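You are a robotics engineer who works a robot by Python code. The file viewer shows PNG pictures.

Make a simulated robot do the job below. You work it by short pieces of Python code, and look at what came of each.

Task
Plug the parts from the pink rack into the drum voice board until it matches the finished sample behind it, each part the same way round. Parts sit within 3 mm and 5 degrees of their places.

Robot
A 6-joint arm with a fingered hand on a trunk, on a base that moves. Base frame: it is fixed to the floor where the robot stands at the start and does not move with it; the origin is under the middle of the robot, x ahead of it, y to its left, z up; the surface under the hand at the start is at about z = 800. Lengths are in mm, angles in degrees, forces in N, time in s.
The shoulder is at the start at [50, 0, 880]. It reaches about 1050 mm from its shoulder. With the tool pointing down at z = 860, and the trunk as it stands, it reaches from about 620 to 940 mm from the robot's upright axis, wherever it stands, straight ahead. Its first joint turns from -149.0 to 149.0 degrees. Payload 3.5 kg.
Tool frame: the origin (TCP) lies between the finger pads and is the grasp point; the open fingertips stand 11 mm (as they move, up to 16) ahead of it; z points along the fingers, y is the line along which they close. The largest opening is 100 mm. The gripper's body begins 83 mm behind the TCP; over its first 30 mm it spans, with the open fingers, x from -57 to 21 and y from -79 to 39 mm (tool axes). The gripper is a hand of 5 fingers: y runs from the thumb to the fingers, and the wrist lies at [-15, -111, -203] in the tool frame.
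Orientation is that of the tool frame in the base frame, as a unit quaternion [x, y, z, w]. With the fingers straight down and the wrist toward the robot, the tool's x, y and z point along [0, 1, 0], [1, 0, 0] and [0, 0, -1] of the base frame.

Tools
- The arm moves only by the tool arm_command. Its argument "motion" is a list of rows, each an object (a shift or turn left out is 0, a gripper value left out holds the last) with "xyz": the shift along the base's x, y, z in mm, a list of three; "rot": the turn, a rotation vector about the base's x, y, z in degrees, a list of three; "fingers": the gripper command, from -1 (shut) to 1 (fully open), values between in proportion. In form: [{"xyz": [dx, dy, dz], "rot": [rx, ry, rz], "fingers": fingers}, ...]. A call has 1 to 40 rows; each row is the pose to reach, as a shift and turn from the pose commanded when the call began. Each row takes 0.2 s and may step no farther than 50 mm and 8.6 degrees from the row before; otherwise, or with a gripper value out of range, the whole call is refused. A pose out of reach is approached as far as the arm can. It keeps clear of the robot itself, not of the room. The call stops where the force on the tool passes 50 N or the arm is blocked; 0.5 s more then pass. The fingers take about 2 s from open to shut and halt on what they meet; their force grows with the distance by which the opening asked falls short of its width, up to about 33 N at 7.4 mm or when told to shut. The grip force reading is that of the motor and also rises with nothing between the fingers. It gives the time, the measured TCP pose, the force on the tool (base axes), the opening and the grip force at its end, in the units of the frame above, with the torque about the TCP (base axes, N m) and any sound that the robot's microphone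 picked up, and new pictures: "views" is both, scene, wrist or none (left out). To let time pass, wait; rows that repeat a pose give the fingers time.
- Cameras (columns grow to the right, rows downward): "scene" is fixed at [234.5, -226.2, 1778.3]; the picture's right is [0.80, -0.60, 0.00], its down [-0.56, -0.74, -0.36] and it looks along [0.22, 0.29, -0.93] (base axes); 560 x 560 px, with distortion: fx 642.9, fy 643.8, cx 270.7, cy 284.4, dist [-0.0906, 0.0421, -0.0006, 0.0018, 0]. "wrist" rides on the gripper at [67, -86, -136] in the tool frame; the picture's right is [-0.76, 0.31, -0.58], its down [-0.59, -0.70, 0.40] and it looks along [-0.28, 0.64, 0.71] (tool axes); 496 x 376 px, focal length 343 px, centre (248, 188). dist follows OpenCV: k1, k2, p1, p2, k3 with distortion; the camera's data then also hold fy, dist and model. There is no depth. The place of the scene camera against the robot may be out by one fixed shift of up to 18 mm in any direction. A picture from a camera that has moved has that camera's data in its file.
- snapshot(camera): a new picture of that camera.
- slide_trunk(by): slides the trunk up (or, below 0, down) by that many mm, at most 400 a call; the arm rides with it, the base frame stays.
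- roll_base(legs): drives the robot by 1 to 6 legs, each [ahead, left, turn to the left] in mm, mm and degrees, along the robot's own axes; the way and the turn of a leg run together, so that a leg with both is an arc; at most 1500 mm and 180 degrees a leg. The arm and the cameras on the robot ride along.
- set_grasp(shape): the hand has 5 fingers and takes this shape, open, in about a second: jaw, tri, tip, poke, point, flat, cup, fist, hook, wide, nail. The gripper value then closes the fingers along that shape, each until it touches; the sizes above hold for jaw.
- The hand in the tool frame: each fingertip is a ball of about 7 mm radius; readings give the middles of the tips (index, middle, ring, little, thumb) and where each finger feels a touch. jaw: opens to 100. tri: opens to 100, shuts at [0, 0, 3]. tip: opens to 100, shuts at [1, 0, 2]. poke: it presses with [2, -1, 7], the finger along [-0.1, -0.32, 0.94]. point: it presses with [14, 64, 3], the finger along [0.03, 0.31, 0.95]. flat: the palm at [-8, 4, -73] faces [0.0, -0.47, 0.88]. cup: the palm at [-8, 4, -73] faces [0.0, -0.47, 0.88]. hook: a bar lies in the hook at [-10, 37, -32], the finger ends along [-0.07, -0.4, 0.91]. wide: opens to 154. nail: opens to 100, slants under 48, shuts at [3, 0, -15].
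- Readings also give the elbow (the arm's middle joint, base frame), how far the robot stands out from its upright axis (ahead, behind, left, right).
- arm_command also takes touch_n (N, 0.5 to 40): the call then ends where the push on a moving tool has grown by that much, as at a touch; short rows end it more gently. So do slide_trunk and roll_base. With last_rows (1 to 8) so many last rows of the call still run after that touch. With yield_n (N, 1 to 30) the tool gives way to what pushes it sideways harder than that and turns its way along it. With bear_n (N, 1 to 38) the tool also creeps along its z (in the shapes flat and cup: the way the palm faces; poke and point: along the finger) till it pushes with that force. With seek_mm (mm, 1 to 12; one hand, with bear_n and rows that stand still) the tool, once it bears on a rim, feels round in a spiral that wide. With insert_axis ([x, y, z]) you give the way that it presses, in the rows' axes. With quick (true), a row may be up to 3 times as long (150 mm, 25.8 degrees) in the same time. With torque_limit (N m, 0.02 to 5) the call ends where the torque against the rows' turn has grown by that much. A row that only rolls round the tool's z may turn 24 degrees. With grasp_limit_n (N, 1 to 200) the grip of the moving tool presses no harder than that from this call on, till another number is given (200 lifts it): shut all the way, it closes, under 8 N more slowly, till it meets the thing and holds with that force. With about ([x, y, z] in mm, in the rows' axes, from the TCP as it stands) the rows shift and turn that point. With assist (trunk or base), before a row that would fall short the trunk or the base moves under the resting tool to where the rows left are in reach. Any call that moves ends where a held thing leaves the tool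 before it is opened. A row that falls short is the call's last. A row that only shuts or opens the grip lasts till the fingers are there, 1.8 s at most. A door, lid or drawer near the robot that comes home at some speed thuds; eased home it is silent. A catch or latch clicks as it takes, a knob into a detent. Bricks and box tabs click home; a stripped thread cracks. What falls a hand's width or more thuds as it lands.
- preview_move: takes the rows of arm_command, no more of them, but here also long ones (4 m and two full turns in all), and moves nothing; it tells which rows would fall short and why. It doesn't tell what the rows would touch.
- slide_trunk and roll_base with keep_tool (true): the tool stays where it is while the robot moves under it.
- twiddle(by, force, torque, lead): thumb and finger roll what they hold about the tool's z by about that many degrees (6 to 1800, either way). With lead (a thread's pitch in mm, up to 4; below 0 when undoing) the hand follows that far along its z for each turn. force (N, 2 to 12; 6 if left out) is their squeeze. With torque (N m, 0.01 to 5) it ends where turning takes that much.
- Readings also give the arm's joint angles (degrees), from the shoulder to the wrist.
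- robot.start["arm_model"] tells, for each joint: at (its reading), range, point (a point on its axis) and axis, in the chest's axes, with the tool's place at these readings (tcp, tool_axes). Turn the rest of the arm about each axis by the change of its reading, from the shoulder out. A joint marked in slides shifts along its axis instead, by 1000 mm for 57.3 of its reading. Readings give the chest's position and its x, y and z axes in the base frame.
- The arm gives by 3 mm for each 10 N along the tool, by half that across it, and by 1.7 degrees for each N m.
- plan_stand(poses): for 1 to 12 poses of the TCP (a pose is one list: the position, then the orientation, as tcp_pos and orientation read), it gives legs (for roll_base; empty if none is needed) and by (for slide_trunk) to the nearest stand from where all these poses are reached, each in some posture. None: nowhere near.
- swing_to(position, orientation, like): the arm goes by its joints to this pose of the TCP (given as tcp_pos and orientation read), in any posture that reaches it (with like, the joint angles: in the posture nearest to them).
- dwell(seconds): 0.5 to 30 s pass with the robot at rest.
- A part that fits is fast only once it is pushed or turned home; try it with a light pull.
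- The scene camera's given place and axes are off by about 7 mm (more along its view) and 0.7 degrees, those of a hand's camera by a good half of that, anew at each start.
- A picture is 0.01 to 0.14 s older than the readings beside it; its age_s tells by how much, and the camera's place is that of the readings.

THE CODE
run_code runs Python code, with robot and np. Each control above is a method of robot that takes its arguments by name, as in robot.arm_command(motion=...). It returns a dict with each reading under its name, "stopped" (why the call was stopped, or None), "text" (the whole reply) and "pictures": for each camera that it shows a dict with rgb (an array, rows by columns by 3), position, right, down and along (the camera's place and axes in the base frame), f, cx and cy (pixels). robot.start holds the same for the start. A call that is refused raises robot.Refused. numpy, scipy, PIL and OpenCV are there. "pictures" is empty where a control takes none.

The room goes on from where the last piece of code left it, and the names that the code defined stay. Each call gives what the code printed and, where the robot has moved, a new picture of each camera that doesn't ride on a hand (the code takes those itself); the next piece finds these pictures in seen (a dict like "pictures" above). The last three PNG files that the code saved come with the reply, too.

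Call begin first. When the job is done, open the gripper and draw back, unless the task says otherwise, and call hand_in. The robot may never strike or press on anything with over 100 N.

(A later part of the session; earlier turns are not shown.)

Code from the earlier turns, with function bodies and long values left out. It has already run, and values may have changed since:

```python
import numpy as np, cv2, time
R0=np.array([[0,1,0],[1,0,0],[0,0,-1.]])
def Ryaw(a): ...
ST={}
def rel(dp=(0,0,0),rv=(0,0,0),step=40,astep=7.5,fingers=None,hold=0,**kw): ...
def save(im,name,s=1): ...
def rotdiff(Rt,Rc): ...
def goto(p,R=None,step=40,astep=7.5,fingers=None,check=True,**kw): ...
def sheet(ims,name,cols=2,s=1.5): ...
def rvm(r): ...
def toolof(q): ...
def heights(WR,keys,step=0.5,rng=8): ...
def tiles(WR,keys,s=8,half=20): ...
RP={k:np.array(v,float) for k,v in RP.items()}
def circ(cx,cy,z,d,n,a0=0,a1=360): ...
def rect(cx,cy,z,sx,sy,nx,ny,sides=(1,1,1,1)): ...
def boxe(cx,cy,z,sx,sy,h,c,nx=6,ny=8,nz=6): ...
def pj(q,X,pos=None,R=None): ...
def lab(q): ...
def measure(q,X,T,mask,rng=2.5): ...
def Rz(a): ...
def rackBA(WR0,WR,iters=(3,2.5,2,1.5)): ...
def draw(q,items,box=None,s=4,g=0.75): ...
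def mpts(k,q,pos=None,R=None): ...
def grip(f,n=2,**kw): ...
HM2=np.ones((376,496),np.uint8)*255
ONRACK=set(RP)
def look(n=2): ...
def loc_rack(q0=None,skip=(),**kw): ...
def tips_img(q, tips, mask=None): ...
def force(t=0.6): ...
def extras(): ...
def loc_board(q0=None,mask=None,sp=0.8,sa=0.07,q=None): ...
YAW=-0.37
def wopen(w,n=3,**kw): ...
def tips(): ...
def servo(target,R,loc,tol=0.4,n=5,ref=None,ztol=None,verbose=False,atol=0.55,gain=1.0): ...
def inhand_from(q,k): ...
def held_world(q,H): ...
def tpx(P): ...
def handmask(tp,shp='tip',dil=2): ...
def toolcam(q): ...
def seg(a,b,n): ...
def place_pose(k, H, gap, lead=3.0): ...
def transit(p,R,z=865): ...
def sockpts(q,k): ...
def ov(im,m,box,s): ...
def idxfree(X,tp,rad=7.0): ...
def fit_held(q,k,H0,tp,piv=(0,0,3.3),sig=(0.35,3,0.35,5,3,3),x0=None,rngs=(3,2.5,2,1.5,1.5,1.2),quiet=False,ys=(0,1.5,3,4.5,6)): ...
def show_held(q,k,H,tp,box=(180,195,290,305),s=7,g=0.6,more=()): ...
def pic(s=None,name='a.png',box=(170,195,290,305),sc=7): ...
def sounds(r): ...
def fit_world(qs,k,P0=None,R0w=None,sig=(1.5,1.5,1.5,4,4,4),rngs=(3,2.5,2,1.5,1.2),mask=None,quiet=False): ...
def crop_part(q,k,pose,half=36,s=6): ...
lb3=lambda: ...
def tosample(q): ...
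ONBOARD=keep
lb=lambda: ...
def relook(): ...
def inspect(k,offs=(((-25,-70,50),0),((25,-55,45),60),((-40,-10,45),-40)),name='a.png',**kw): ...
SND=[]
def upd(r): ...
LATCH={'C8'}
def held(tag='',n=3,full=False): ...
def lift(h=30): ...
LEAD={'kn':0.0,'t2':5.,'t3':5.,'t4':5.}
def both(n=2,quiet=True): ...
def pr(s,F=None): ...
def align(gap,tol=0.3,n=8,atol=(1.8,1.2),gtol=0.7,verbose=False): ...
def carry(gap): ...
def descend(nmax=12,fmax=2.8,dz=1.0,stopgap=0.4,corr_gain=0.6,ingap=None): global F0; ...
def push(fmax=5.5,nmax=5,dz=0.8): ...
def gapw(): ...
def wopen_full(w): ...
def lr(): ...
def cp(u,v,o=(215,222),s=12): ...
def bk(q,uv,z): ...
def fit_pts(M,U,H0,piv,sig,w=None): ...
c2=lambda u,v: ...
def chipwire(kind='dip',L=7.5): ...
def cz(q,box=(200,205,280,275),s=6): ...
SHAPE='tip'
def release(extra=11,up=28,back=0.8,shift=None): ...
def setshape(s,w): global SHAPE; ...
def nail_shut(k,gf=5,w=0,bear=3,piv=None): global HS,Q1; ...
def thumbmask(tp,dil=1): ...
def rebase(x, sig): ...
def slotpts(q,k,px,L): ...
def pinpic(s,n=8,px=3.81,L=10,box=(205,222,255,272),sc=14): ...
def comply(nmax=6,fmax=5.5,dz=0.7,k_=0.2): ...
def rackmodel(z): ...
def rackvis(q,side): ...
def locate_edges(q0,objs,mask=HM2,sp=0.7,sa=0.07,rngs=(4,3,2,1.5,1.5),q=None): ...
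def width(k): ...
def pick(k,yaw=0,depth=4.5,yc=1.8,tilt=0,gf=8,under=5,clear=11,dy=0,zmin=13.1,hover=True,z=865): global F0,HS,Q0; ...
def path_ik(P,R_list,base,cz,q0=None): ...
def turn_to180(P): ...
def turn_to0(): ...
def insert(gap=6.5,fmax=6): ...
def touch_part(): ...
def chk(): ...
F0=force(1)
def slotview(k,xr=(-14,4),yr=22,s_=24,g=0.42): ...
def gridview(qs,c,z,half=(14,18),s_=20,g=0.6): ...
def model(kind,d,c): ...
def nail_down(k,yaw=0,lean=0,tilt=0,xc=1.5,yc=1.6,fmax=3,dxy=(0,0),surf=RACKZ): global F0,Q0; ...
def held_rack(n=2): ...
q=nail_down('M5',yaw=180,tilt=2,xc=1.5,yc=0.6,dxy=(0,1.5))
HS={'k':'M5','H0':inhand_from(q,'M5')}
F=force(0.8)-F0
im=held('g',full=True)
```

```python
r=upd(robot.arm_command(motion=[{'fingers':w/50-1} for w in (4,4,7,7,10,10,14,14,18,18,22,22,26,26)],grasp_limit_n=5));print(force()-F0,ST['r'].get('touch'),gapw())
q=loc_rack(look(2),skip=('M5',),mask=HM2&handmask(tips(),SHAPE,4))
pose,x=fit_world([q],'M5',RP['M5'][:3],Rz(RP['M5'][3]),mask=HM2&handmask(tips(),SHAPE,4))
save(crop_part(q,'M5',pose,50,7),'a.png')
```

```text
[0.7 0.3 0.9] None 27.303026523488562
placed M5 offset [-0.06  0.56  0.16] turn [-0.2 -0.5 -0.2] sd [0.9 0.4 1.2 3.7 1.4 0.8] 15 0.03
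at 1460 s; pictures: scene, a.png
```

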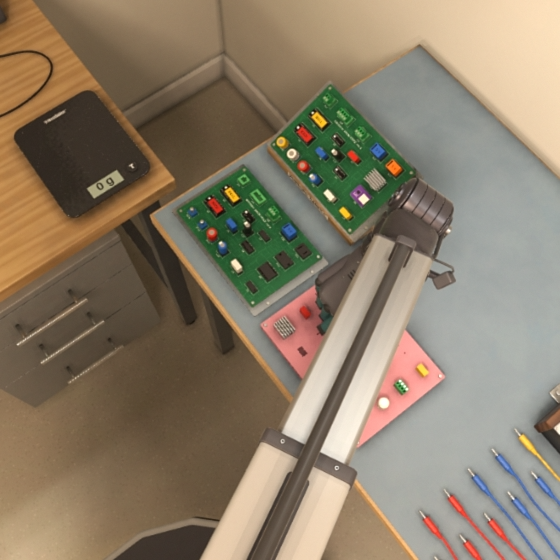

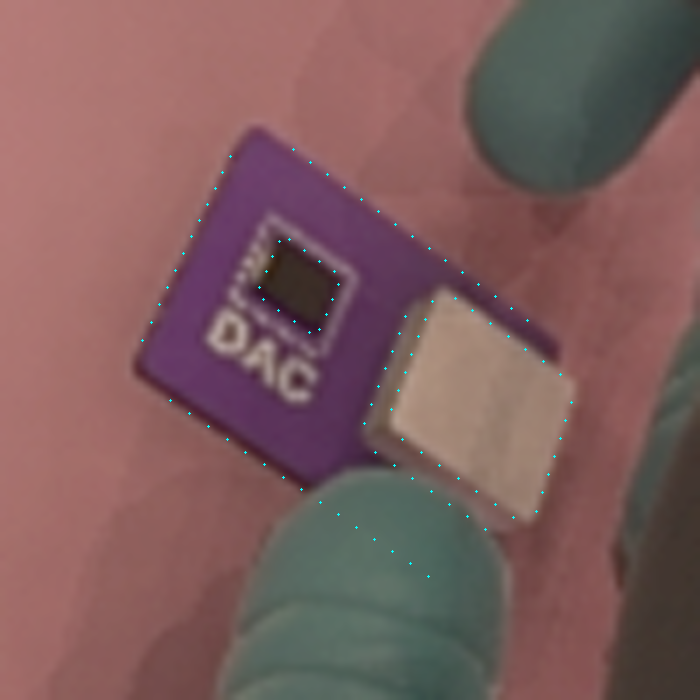

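```python
rel((0,0,10),step=5);wopen(11.5,5);print(gapw())
q=nail_down('M5',yaw=180,tilt=2,xc=1.5,yc=0.6,dxy=(0,7.8),surf=812.24);HS={'k':'M5','H0':inhand_from(q,'M5')};print(HS['H0'][0],touch_part(),gapw())
nail_shut('M5',gf=4,bear=4)
HS['piv']=(0,0.5,-8.3);HS['sig']=(0.8,2,1.0,5,12,4)
print(touch_part(),gapw())
im=held('g',full=True);print(HS['H'][0],touch_part());save(im,'a.png')
```

```text
12.047072772194575
down [-0.19 -0.53 -0.88] [0.9 0.2 4.2] [None, None, None, None, [-0.6, -10.8, -7.9]]
[ 8.77  0.38 -7.38] [None, None, None, None, array([-11.7,  -9.2,   0.1])] 13.029243422633936
9.9 4.5 [  3.6  12.7 -14.9   2.9 -11.9 -15.7] [[-1.4, 11.6, -6.8], None, None, None, [-0.6, -8.2, -8.9]] [0.  0.8 1.3]
H0 [ 9.1   0.55 -7.49]
[array([ 10.3, -10.3,  -0. ]), None, None, None, array([-8.7, -9.5,  1.2])] 10.62295676802443
held M5 x [ 0.04 -0.54 -0.26  0.57  0.1   1.26] sd [0.19 0.32 0.45 0.56 0.75 0.43] n 66 med 0.09 score 55.8
[ 9.15  0.21 -7.76] [array([11.6, -9.5, -0.2]), None, None, None, array([-8.2, -9.2,  1.3])]
at 1490 s; pictures: scene, a.png
```

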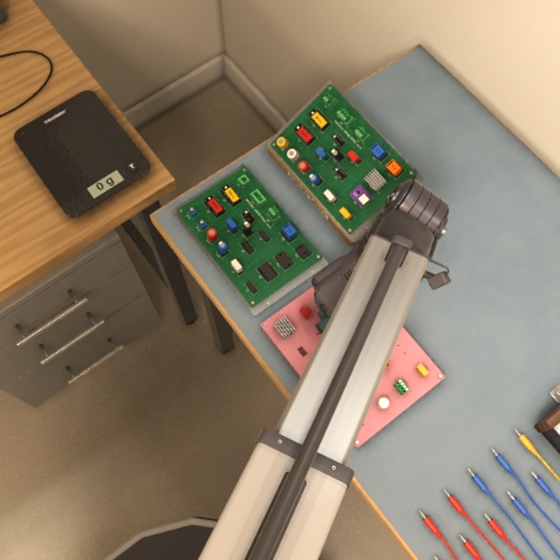

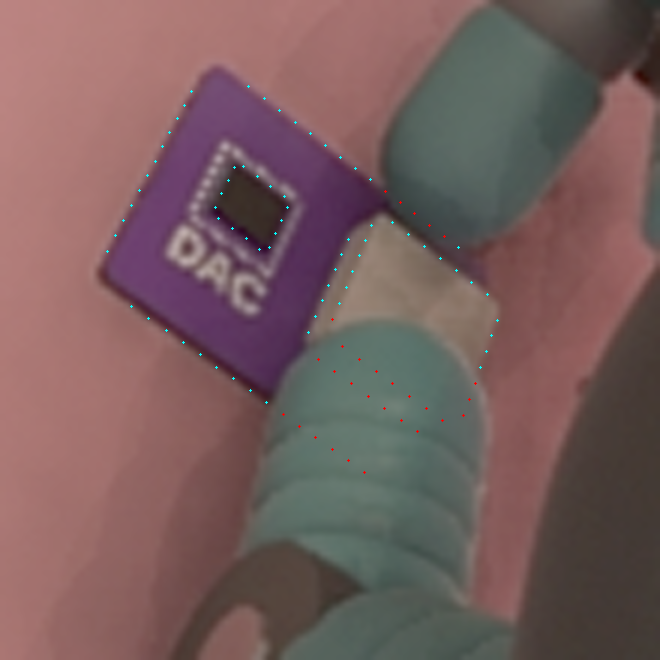

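```python
wopen(13,4);print(gapw(),touch_part())
rel((0,0,3.2));print(force(0.8)-F0,ST['r'].get('touch'))
wopen(9.5,4);print(gapw(),ST['r']['gripper_width'],touch_part())
q=lr();HS['H0']=inhand_from(q,'M5');HS.pop('H',None);print(HS['H0'][0],touch_part(),gapw(),np.array(ST['r']['wrist_force'])-F0)
```

```text
14.495087295883128 [array([12.4, -2.9, -1.5]), None, None, None, array([-11.1, -10.1,   1.9])]
[-0.3 -0.5 -1.2] None
10.254690268069801 9.7 None
[ 9.5   0.49 -6.35] None 10.254690268069801 [ 0.5 -0.9 -1.2]
at 1495 s; pictures: scene
```

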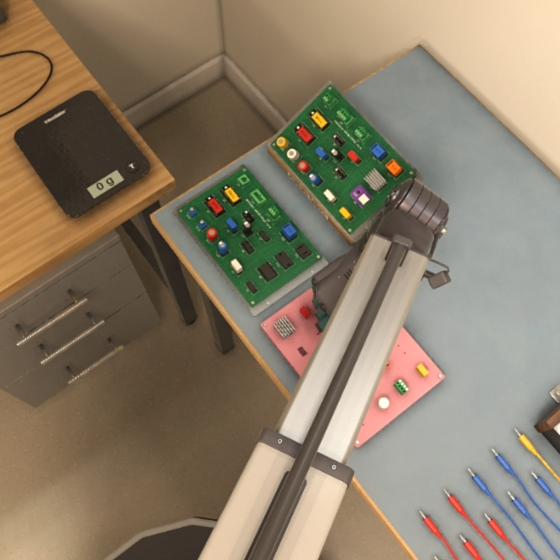

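```python
rel((0.8,0,0));q=lr();print(inhand_from(q,'M5')[0],ST['r'].get('touch'))
nail_shut('M5',gf=4,bear=4)
HS['piv']=(0,0.5,-8.3);HS['sig']=(0.8,2,1.0,5,12,4)
print(touch_part(),gapw())
im=held('g',full=True);print(HS['H'][0],touch_part());save(im,'a.png')
```

```text
[ 9.09  1.68 -6.62] None
5.3 4.3 [  4.7   9.9 -15.7   2.1 -11.  -15. ] [[1.3, 6.8, -9.7], None, None, None, [0.0, -5.4, -8.3]] [ 0.  -0.8  2.5]
H0 [ 8.47  2.01 -5.57]
[array([ 5.2, -7.9,  4.6]), None, None, None, array([-7.9, -8.8,  2.3])] 7.072731194603133
held M5 x [ 0.02 -0.63 -0.68  0.31 -0.22 -1.  ] sd [0.19 0.34 0.51 0.61 0.8  0.43] n 58 med 0.08 score 47.7
[ 8.51  1.21 -6.21] [array([ 5.6, -7.4,  4.2]), None, None, None, array([-6.9, -8.3,  1.5])]
at 1500 s; pictures: scene, a.png
```

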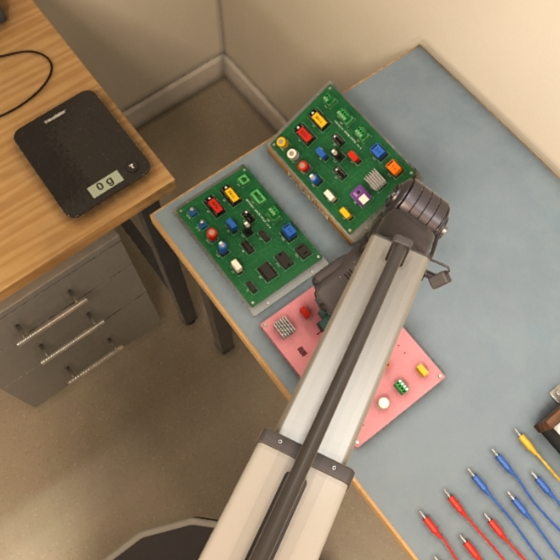

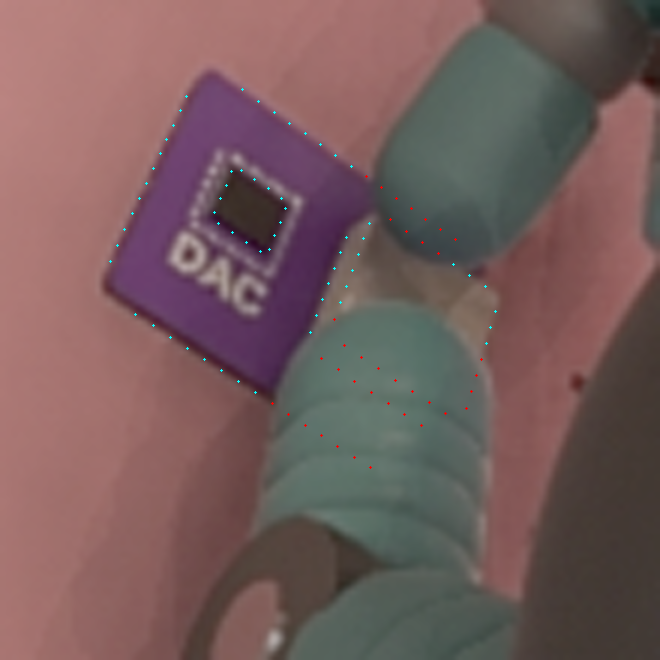

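```python
r=rel((0,0,8),step=8);chk()
a=ST['R']@np.array([1,0.5,-8.3]);rv=np.array([-7,0,0.])
r=rel(np.array([0,0,3.])+a-rvm(rv)@a,rv,step=8,astep=4);chk()
HS['x']=np.array([0.3,-0.3,0,0,-10,0.]);HS['sig']=(0.8,2,1.0,5,15,5)
q,P,R=held_rack();rv=rotdiff(Rz(RP['M5'][3]),R);print(P-RP['M5'][:3],rv,ST['r']['gripper_width'],touch_part())
low=(P-RP['M5'][:3])[2]-14*np.sin(np.radians(np.linalg.norm(rv[:2])))-4.3;print('pin clearance',low)
if low>0.3:
    tw,Rt=toolof(q);rv[:2]*=0.7;a=P-tw
    rel(np.r_[RP['M5'][:2]+[4,0]-P[:2],0]+a-rvm(rv)@a,rv,step=4,astep=4)
    q,P,R=held_rack();rv=rotdiff(Rz(RP['M5'][3]),R);print(P-RP['M5'][:3],rv,ST['r']['gripper_width'],touch_part())
save(show_held(q,'M5',HS['H'],tips(),(170,195,290,305),6),'a.png')
```

```text
[-1.58  1.37  7.09] [-9.33  0.87 -1.21] 4.5 [array([  4.6, -10.8,   3.5]), None, None, None, array([ -7.7, -11.2,   2. ])]
pin clearance 0.5154425159847147
[4.76 0.09 5.8 ] [-3.26  0.33  0.09] 4.5 [array([ 3.7, -9.9,  3.7]), None, None, None, array([ -7. , -10. ,   2.2])]
at 1503 s; pictures: scene, a.png
```

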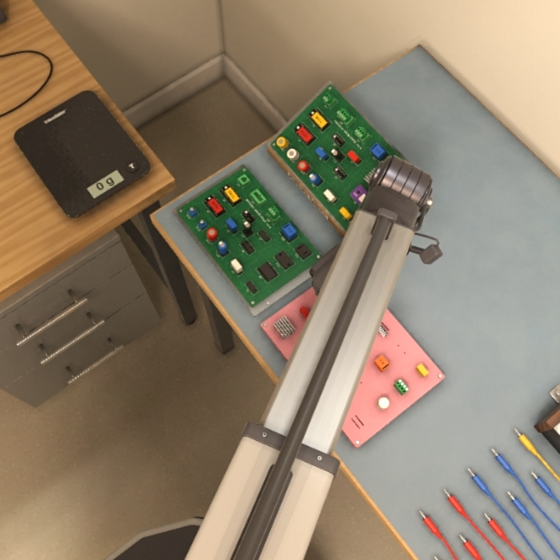

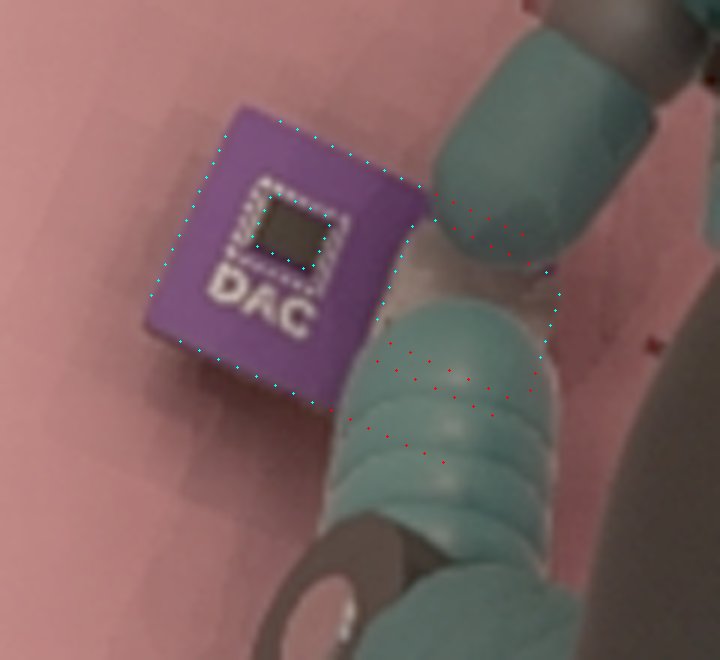

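```python
F0=force(1.0)
for i in range(4):
    rel((0,0,-0.7));q,P,R=held_rack();F=force(0.6)-F0;print(P-RP['M5'][:3],rotdiff(Rz(RP['M5'][3]),R),ST['r']['gripper_width'],F)
    if F[2]>1.0 or P[2]-RP['M5'][2]<4.0: break
Pm,Rm=P,R
r=upd(robot.arm_command(motion=[{'fingers':w/50-1} for w in (5,5,8,8,10,10)]+[{'xyz':[0,0,1.5],'fingers':12/50-1}]*2+[{'xyz':[0,0,z],'fingers':12/50-1} for z in (4,8,12)]));print(r['stopped'],r.get('touch'),gapw())
```

```text
[ 4.5  -0.48  5.57] [-3.45  0.55  0.02] 4.5 [ 0.  -0.9  0. ]
[4.07 0.36 4.25] [-3.2   0.54  0.02] 4.5 [-0.4 -0.1 -0.1]
[4.01 0.01 3.6 ] [-3.28  0.6  -0.06] 4.1 [-1.6 -1.   0.9]
None None 14.913837517700756
at 1512 s; pictures: scene
```

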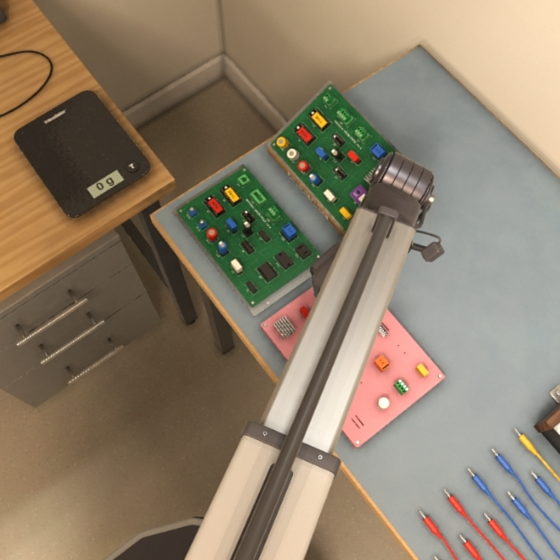

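```python
wopen_full(34);RP_M5_slot=RP['M5'].copy();ONRACK.discard('M5')
qs=[]
for p,a in(([517,-36,828],180),([512,-45,835],150)):
    goto(p,Rz(a+YAW)@R0,step=12);qs.append(lr())
mk=HM2&handmask(tips(),SHAPE,4)
pose,x=fit_world(qs,'M5',RP_M5_slot[:3]+[4,0,4.2],Rz(RP['M5'][3]),sig=(3,3,1.5,3,3,6),rngs=(6,5,4,3,2,1.5,1.2),mask=mk)
sheet([crop_part(q,'M5',pose,45,7) for q in qs],'a.png',2,1);print(pose[0],[q['info'] for q in qs])
```

```text
placed M5 offset [-0.71 -0.31 -0.46] turn [ 0.9 -3.6 -8. ] sd [0.1 0.1 0.3 1.  0.5 0.5] 79 0.16
[516.48 -47.03 815.98] [{'d': array([ 0.27, -0.32, -0.05, -0.06, -0.02, -0.06]), 'n': 300, 'med': 0.24, 'sd': array([0.14, 0.2 , 0.2 ])}, {'d': array([ 0.28,  0.18, -1.14, -0.02, -0.  , -0.01]), 'n': 287, 'med': 0.27, 'sd': array([0.15, 0.16, 0.24])}]
at 1516 s; pictures: scene, a.png
```

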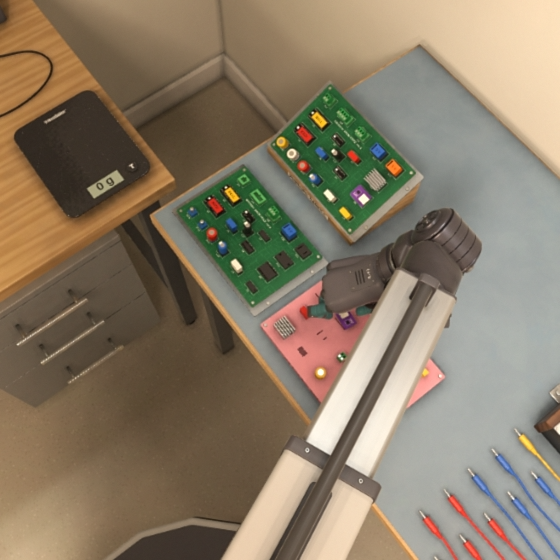

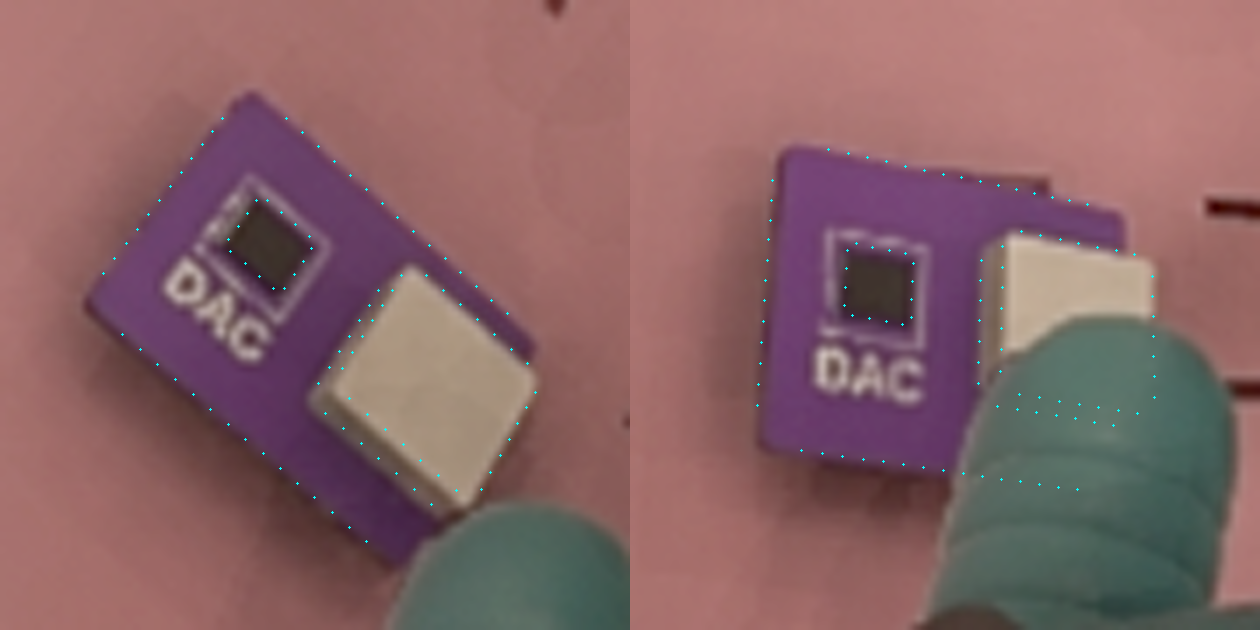

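```python
pose,x=fit_world(qs,'M5',pose[0],Rz(RP['M5'][3]-8),sig=(3,3,1.5,0.01,0.01,6),mask=mk)
RP['M5']=np.r_[pose[0],RP['M5'][3]-8+x[5]];print(RP['M5'])
wopen(29,4);print(gapw())
yw=RP['M5'][3]-YAW
q=nail_down('M5',yaw=yw,tilt=2,xc=3.0,yc=0.0,dxy=Rz(RP['M5'][3])[:2,:2]@[0,-2],fmax=1.5);HS={'k':'M5','H0':inhand_from(q,'M5')};print(HS['H0'][0],touch_part(),gapw(),tips())
save(draw(q,[(mpts('M5',q)[0],(0,255,255))],(170,190,300,320),6,0.6),'a.png')
```

```text
placed M5 offset [ 0.05  0.11 -0.53] turn [-0.  -0.   0.8] sd [0.1 0.1 0.2 0.  0.  0.4] 75 0.2
[516.53 -46.92 815.45 172.21]
30.735109254365305
down [-0.78  0.03  0.67] [ 0.1 -0.5  5.1] [[4.5, 20.7, -5.4], None, None, None, [-0.9, -23.5, -7.4]]
[  4.92  -0.66 -10.41] [array([22.2,  0.1, -4.6]), None, None, None, array([-22.2,  -5.8,  -4.4])] 29.93392766416406 [[  2.1  21.5 -14. ]
 [  1.8 -22.4 -15.7]]
at 1533 s; pictures: scene, a.png
```

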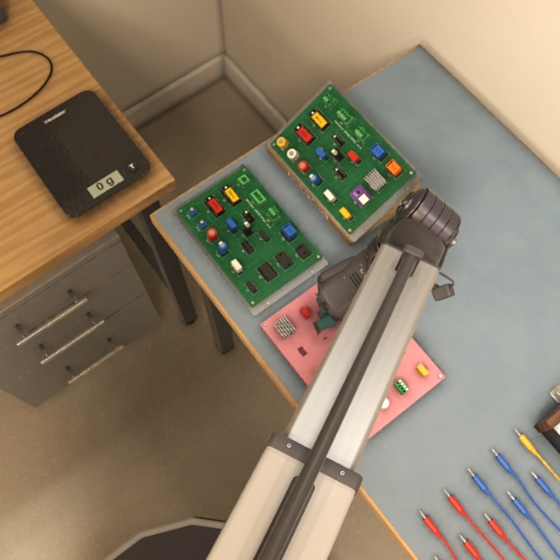

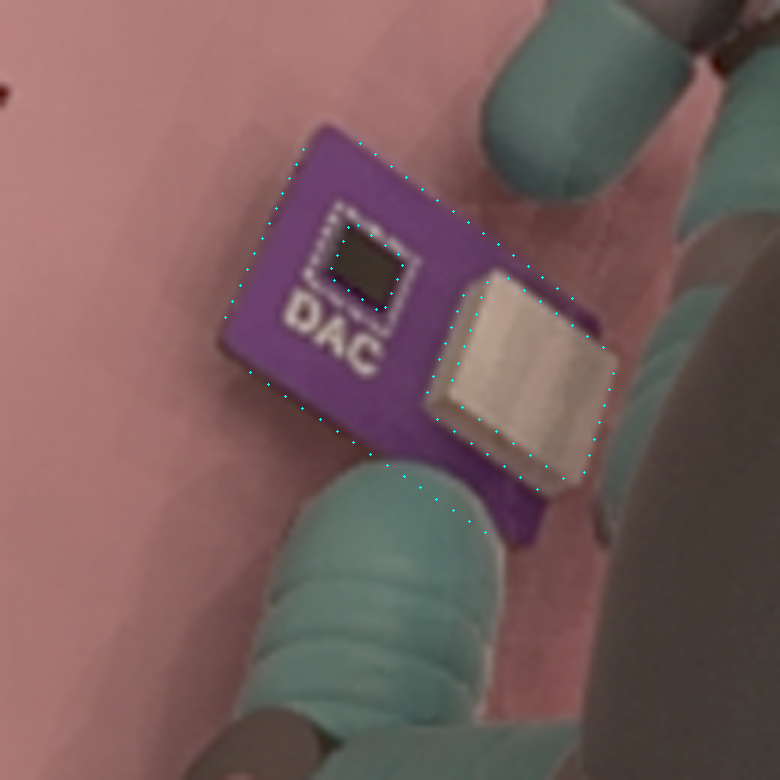

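```python
rel((0,0,0.6))
nail_shut('M5',gf=5,bear=2.5,w=8)
HS['piv']=(3,0,-10.5);HS['sig']=(0.8,2,1.0,5,10,4)
print(touch_part(),gapw())
im=held('g',full=True);print(HS['H'][0],touch_part());save(im,'a.png')
```

```text
14.8 4.9 [  3.9  13.8 -15.2   2.7 -15.8 -15.7] [[3.2, 11.1, -9.4], None, None, None, [4.0, -11.1, -10.7]] [2. 0. 6.]
H0 [ 5.23 -0.15 -9.26]
[array([11.1, -2.9,  0.3]), None, None, None, array([-10.4,  -1.3,   1.6])] 15.628533544541149
held M5 x [ 0.63  1.75  0.42  4.8   1.06 -0.13] sd [0.23 0.34 0.5  0.52 0.66 0.45] n 65 med 0.14 score 51.8
[ 5.88  1.5  -8.9 ] [array([ 9.6, -2.4,  1.2]), None, None, None, array([-12.7,  -1.6,   0.3])]
at 1537 s; pictures: scene, a.png
```

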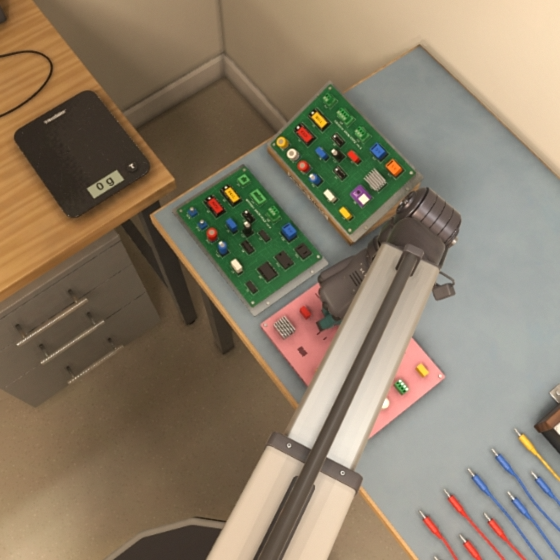

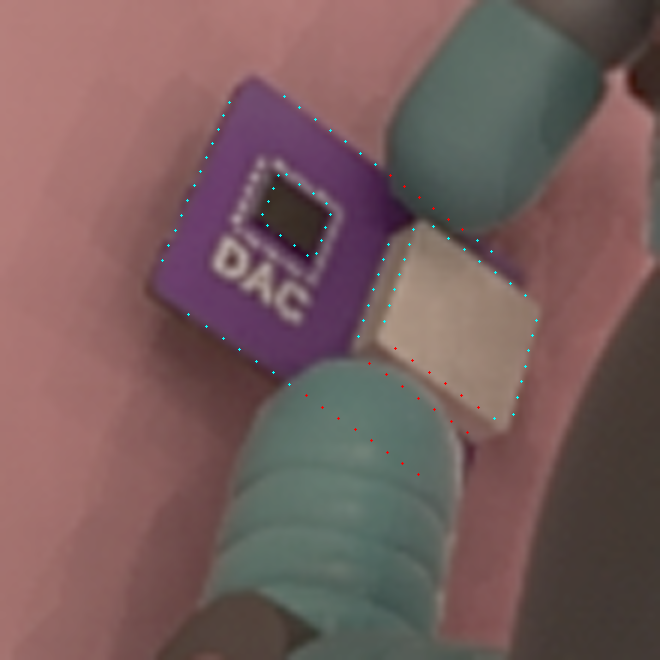

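```python
wopen(28,6);print(gapw(),ST['r'].get('touch'))
q=lr();pose,x=fit_world([q],'M5',RP['M5'][:3],Rz(RP['M5'][3]),sig=(2,2,0.2,0.01,0.01,4),mask=HM2&handmask(tips(),SHAPE,4));RP['M5']=np.r_[pose[0],RP['M5'][3]+x[5]]
print(inhand_from(q,'M5')[0],force()-F0)
for i in range(6):
    H=inhand_from(q,'M5');d=ST['R']@np.array([H[0][0]-5,H[0][1]+0.4,0]);rel(np.r_[0.6*d[:2],-0.6]);F=force(0.8)-F0;q=lr();print(inhand_from(q,'M5')[0],F,ST['r'].get('touch'))
    if F[2]>2.0: break
H0=inhand_from(q,'M5')
r=upd(robot.arm_command(motion=[{'fingers':13/50-1}]*6,grasp_limit_n=4));r=upd(robot.dwell(seconds=1.0));print(r['gripper_width'],r['gripper_force'],tips().ravel(),np.array(r['wrist_force'])-F0)
HS={'k':'M5','H0':H0,'x':np.zeros(6),'piv':(3,0,-10.5),'sig':(0.8,2,1.0,5,10,4)}
im=held('g',full=True);print(HS['H'][0],touch_part());save(im,'a.png')
```

```text
30.003295331145374 None
placed M5 offset [-1.13 -0.57  0.  ] turn [-0.  -0.  -0.3] sd [0.2 0.1 0.2 0.  0.  0.6] 15 0.06
[ 6.38  1.49 -8.95] [ 0.2 -0.3 -1.1]
[  4.8   -0.51 -10.56] [-0.4  0.2  2.3] [[5.5, 21.1, -5.2], None, None, None, None]
16.2 3.9 [  3.3  13.7 -14.9   2.3 -16.7 -15.9] [ 1.2 -0.1  2.8]
held M5 x [-0.09  1.   -0.23  0.24 -0.11 -1.05] sd [0.22 0.32 0.45 0.59 0.68 0.47] n 69 med 0.18 score 56.1
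[  4.69   0.46 -10.78] [array([11.1, -2.4,  0.6]), None, None, None, array([-11.7,  -2.4,   0.8])]
at 1547 s; pictures: scene, a.png
```

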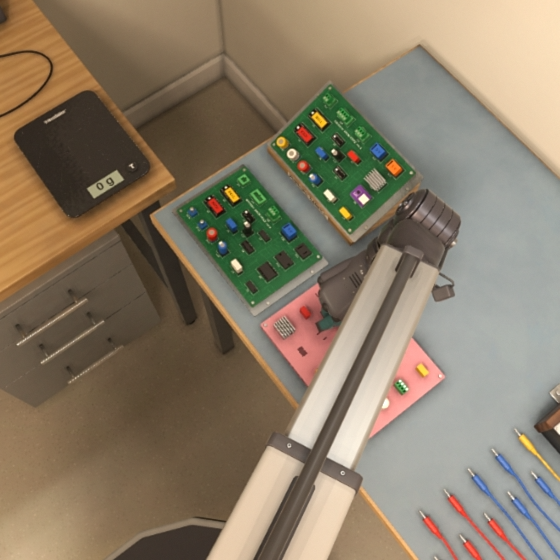

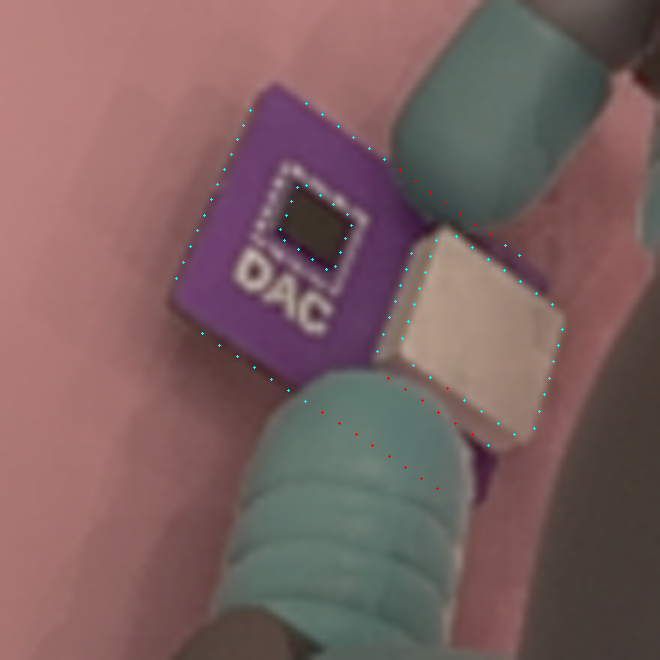

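```python
r=upd(robot.arm_command(motion=[{'fingers':8/50-1}]*3,grasp_limit_n=4));print(r['gripper_width'],r['gripper_force'])
r=rel((0,0,5),step=5);F=force(0.8)-F0;print(F,ST['r']['gripper_width'],ST['r']['gripper_force'],touch_part())
im=held('g',full=True);print(HS['H'][0],touch_part(),ST['r']['gripper_width'])
upd(robot.dwell(seconds=6));im2=held('g');print(HS['H'][0],touch_part(),ST['r']['gripper_width']);save(np.hstack([im,im2]),'a.png')
```

```text
16.2 4.3
[-0.4 -0.4 -0.3] 13.5 4.7 [array([11.9, -5.2, -2.3]), None, None, None, array([-10.9,  -0.6,   0.2])]
held M5 x [0.29 2.13 1.34 6.2  2.18 0.07] sd [0.24 0.35 0.5  0.54 0.6  0.44] n 67 med 0.16 score 50.1
[ 5.09  1.64 -9.34] [array([11.1, -5.3,  0.2]), None, None, None, array([-12. ,  -0.6,  -0.1])] 13.5
held M5 x [-0.07  1.62  1.64  5.17  6.45  1.14] sd [0.25 0.37 0.53 0.52 0.59 0.45] n 64 med 0.13 score 49.5
[ 4.72  1.17 -9.16] [array([11.2, -5. , -0.4]), None, None, None, array([-10.1,  -2.2,  -0.7])] 12.8
at 1556 s; pictures: scene, a.png
```

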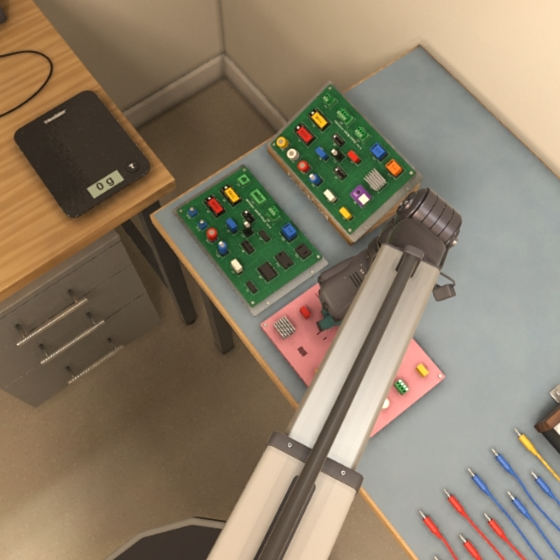

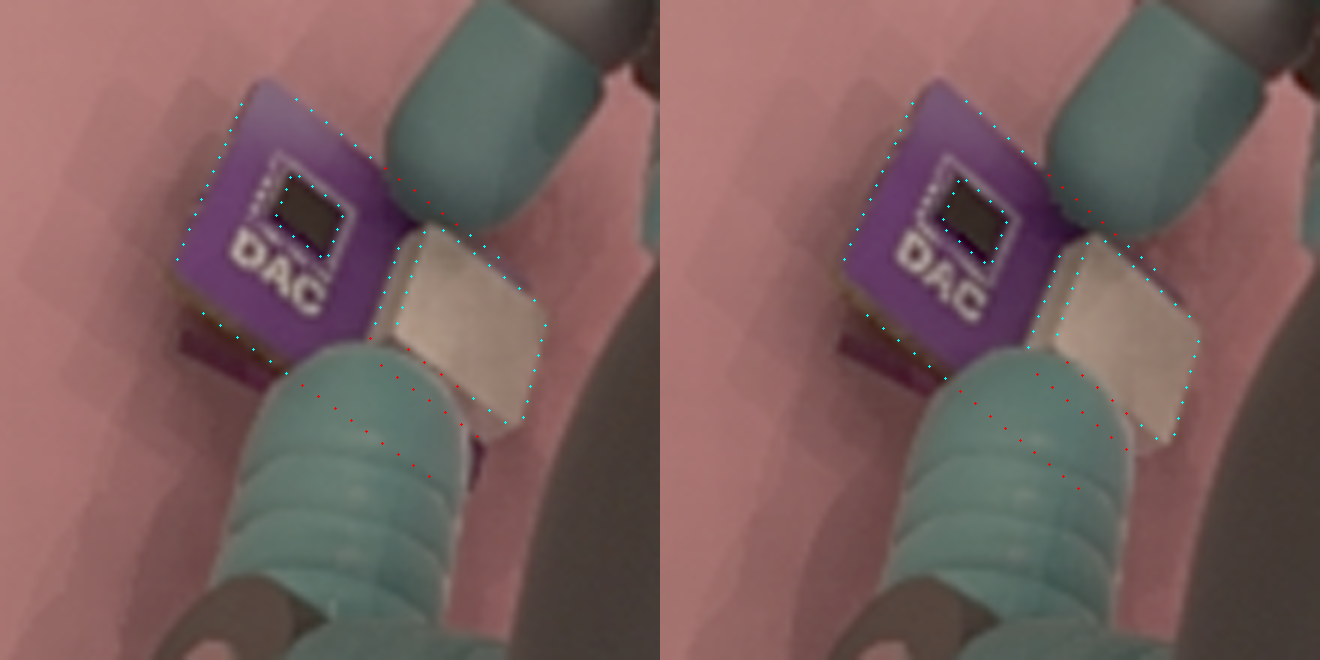

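```python
for i in range(3):
    upd(robot.dwell(seconds=6));im2=held('g');print(HS['H'][0],touch_part(),ST['r']['gripper_width'],ST['r']['gripper_force'])
save(im2,'a.png')
```

```text
held M5 x [-0.07  1.63  1.63  5.2   6.01  1.5 ] sd [0.25 0.36 0.52 0.52 0.59 0.46] n 66 med 0.12 score 50.0
[ 4.72  1.18 -9.16] [array([10.9, -4.7,  1.1]), None, None, None, array([-10.6,  -2.5,  -0.3])] 12.8 3.7
held M5 x [-0.1   1.66  1.65  5.22  6.38  1.23] sd [0.25 0.36 0.53 0.5  0.59 0.45] n 66 med 0.17 score 49.7
[ 4.69  1.2  -9.15] [array([10.6, -4.8,  0.8]), None, None, None, array([-11.4,  -1.4,  -0.7])] 12.7 4.3
held M5 x [-0.05  1.6   1.56  5.43  6.31  1.36] sd [0.25 0.37 0.53 0.5  0.59 0.46] n 65 med 0.15 score 49.0
[ 4.74  1.15 -9.25] [array([11.7, -4.2,  0.2]), None, None, None, array([-11.4,  -2.3,  -0.7])] 12.7 4.3
at 1576 s; pictures: scene, a.png
```

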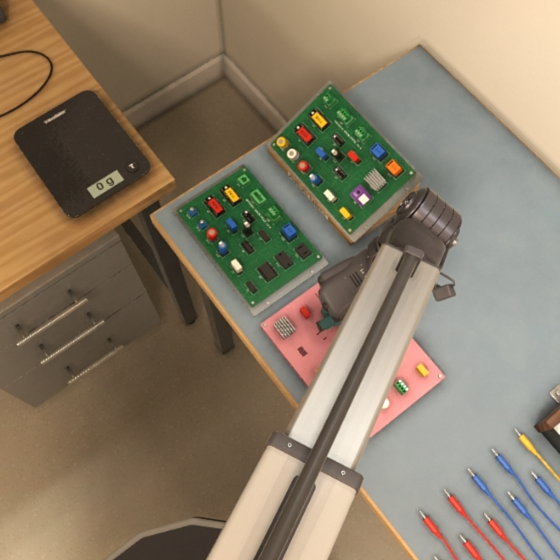

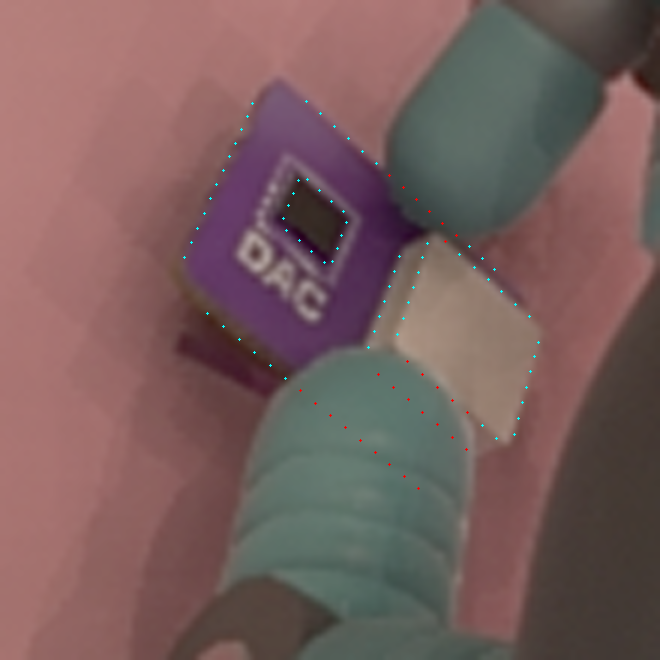

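```python
rebase(HS['x'],(0.8,2,1.0,5,10,4))
goto([ST['p'][0],ST['p'][1],836],None,step=8);chk()
for p,a in(([510,-60,838],120),([500,-10,842],60),([485,30,846],0)):
    goto(p,Ryaw(a),step=15,astep=5);chk();im=held('g');print(ST['r']['gripper_width'])
save(im,'a.png');print(LEAD)
```

```text
held M5 x [-0.41  2.49  0.81  0.82 -0.04  0.67] sd [0.27 0.39 0.57 0.46 0.62 0.45] n 64 med 0.13 score 51.3
12.3
held M5 x [-0.52  2.61  1.13  0.22  0.55  0.62] sd [0.28 0.4  0.59 0.48 0.63 0.46] n 60 med 0.2 score 49.7
12.3
held M5 x [-0.39  2.39  1.    0.77  0.14  1.35] sd [0.26 0.37 0.54 0.47 0.59 0.43] n 66 med 0.17 score 50.1
12.3
{'kn': 0.0, 't2': 6.0, 't3': 6.0, 't4': 6.0, 'big': 4.3, 'dip': 4.3, 'mod': 4.3}
at 1587 s; pictures: scene, a.png
```

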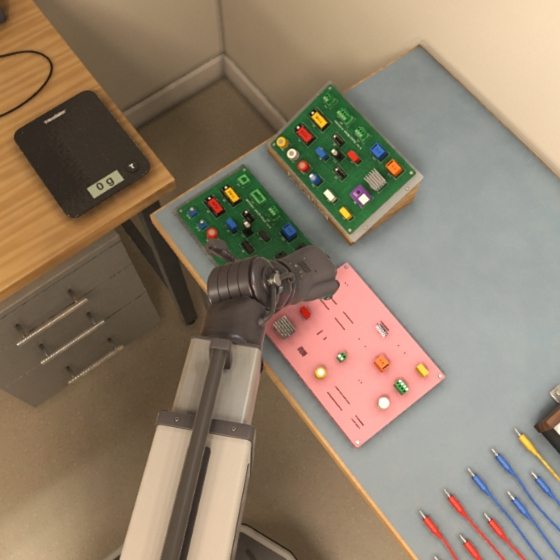

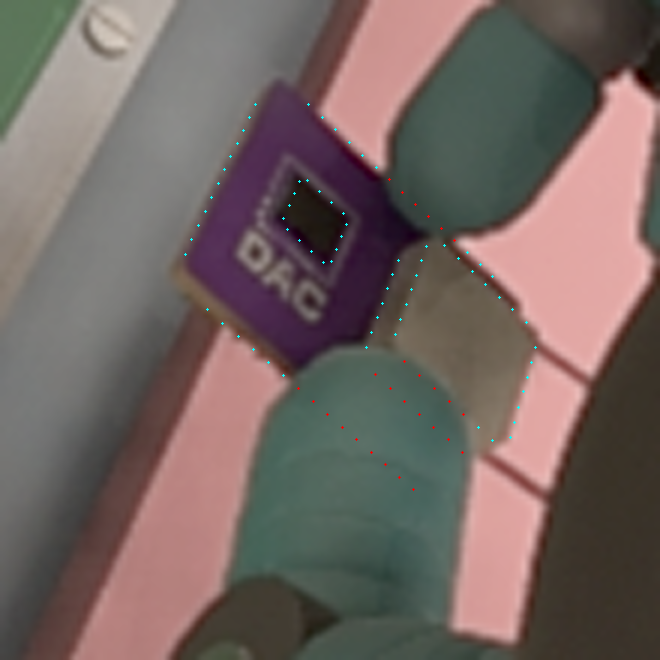

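```python
T_,Rt_,ref=place_pose('M5',HS['H'],14,4.3);print(T_-Rt_@ref,rotdiff(Rt_,R0))
goto(np.r_[(T_-Rt_@ref)[:2],846],Rt_,step=15,astep=4);chk();goto(T_-Rt_@ref,Rt_,step=8);chk()
align(9.5,tol=0.8,n=2,gtol=1.5);s=align(6.0);print(ST['r']['gripper_width'])
pic(sc=7);save(slotview('M5',xr=(-18,14),yr=20,s_=22),'b.png')
```

```text
[467.56  85.63 825.37] [-6.49 -7.98  2.46]
e [ 0.1 -0.2] gap 9.1 ang [-0.1 -0.6 -0.3] x [ 0.3  1.  -0.3 -1.8 -0.9  1.8] 
e [ 0.1 -0.2] gap 5.6 ang [ 0.3 -0.8  0.4] x [ 0.3  1.  -0.3 -2.  -0.7  1.9] 
12.1
at 1595 s; pictures: scene, a.png, b.png
```

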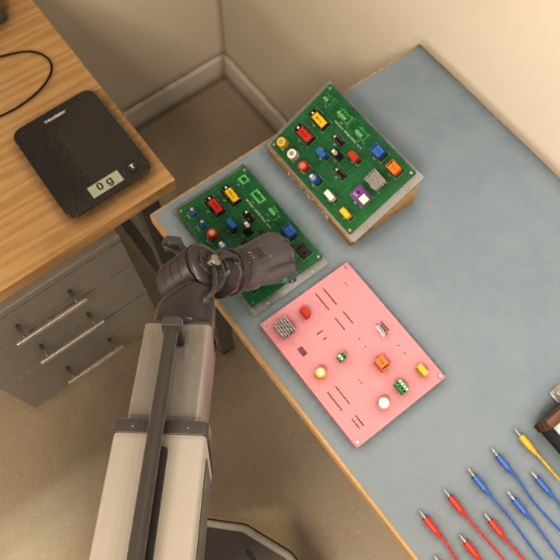

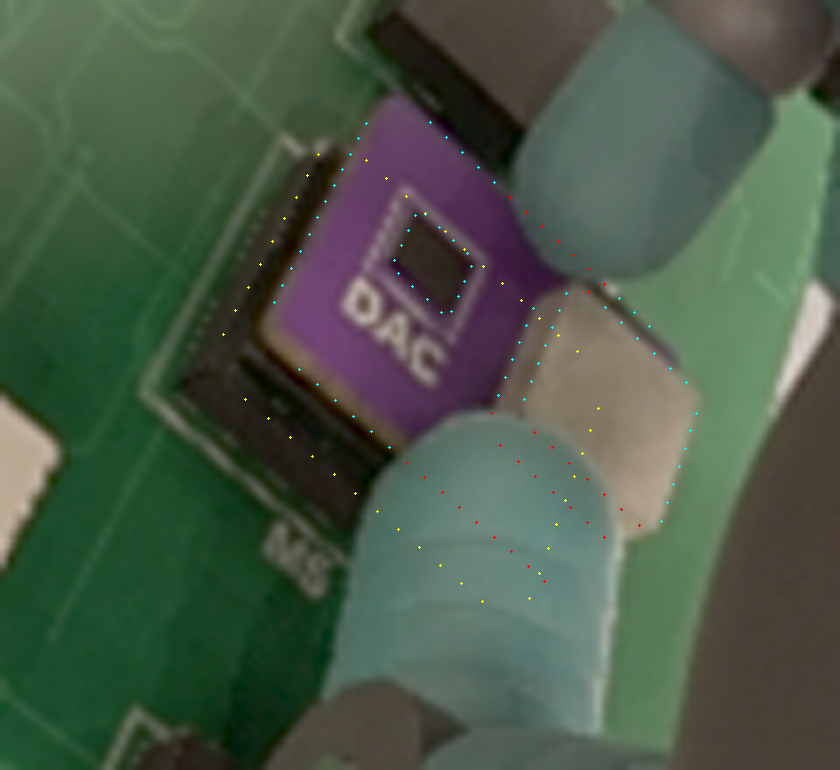

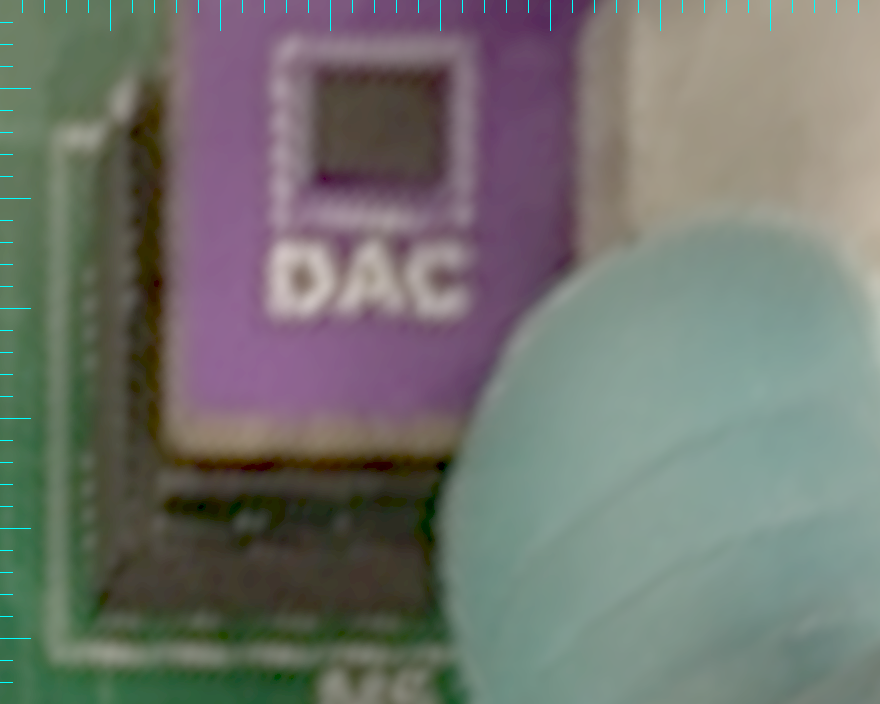

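```python
n0=len(SND);s=descend(ingap=3,fmax=2.2);print(ST['r']['gripper_width'],touch_part());pic(sc=6)
```

```text
e [-0.6  0.5] gap 4.2 ang [ 0.3 -0.8  0.6] x [ 0.1  1.1 -0.1 -2.  -0.7  1.8] F [ 0.8  0.  -0.2]
e [-0.5 -0.2] gap 3.6 ang [ 0.3 -0.8  0.6] x [ 0.1  1.1 -0.1 -1.9 -0.7  1.8] F [-0.2  0.5 -0.4]
e [-0.5  0.2] gap 2.5 ang [0.2 1.4 1.2] x [ 0.2  1.4 -0.   0.2 -0.7  0.9] F [-0.8  2.  -0.4]
e [-0.4  0.2] gap 1.7 ang [0.3 0.7 1.4] x [ 0.3  1.3 -0.1 -0.5 -0.5  0.8] F [-2.1  1.4  1.1]
e [-0.3  0.1] gap 1.1 ang [0.1 1.4 1. ] x [ 0.2  1.5  0.1  0.2 -0.8  1.2] F [-3.6  2.2  2.1]
***  1605.6 heard: snap
e [-0.5  0.4] gap 0.6 ang [0.7 0.  0.8] x [ 0.4  1.3  0.1 -1.4 -0.3  1.6] F [-0.8  4.   4.1]
11.7 [array([10.9, -4.6, -0.1]), None, None, None, array([-12.1,  -3.9,  -1.9])]
at 1607 s; pictures: scene, a.png
```

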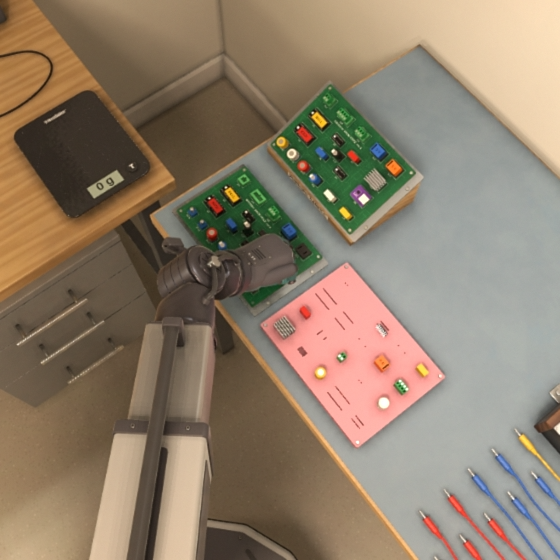

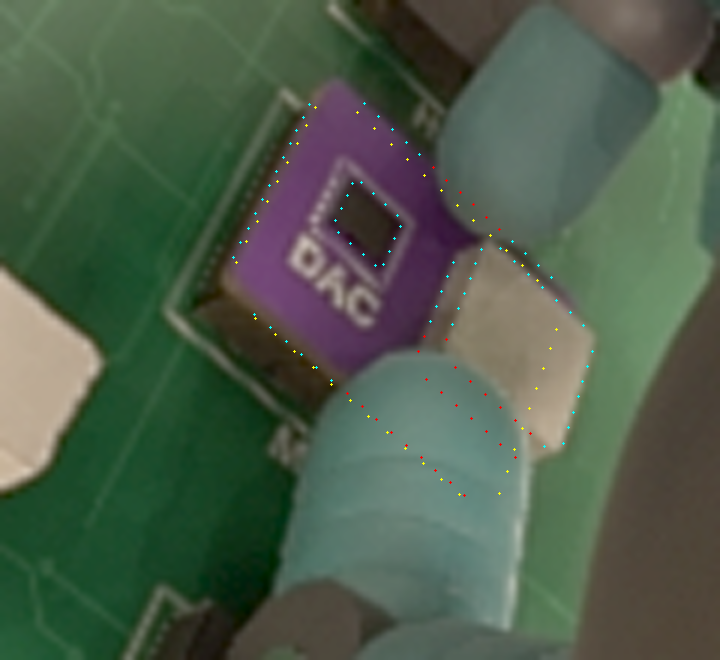

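```python
LATCH.add('M5')
rel((0,0.6,0));wopen(20,3);wopen_full(27);print(gapw(),ST['r'].get('touch'),force()-F0)
rel((0,0,4),step=3);print(ST['r'].get('touch'),force()-F0);rel((0,0,40),step=10);ONBOARD['M5']=None
setshape('tip',20)
pose,x,T=inspect('M5',offs=(((-25,-60,50),0),((25,-55,50),60)))
```

```text
***  1609.1 heard: pop
29.613300723517817 [None, None, None, None, [1.7, -30.5, -8.1]] [-2.5  0.4  4.1]
None [ 0.   1.2 -0.6]
placed M5 offset [ 0.19  0.1  -0.2 ] turn [0.4 0.2 0.1] sd [0.1 0.  0.1 0.3 0.4 0.2] 189 0.15
at 1624 s; pictures: scene, a.png
```

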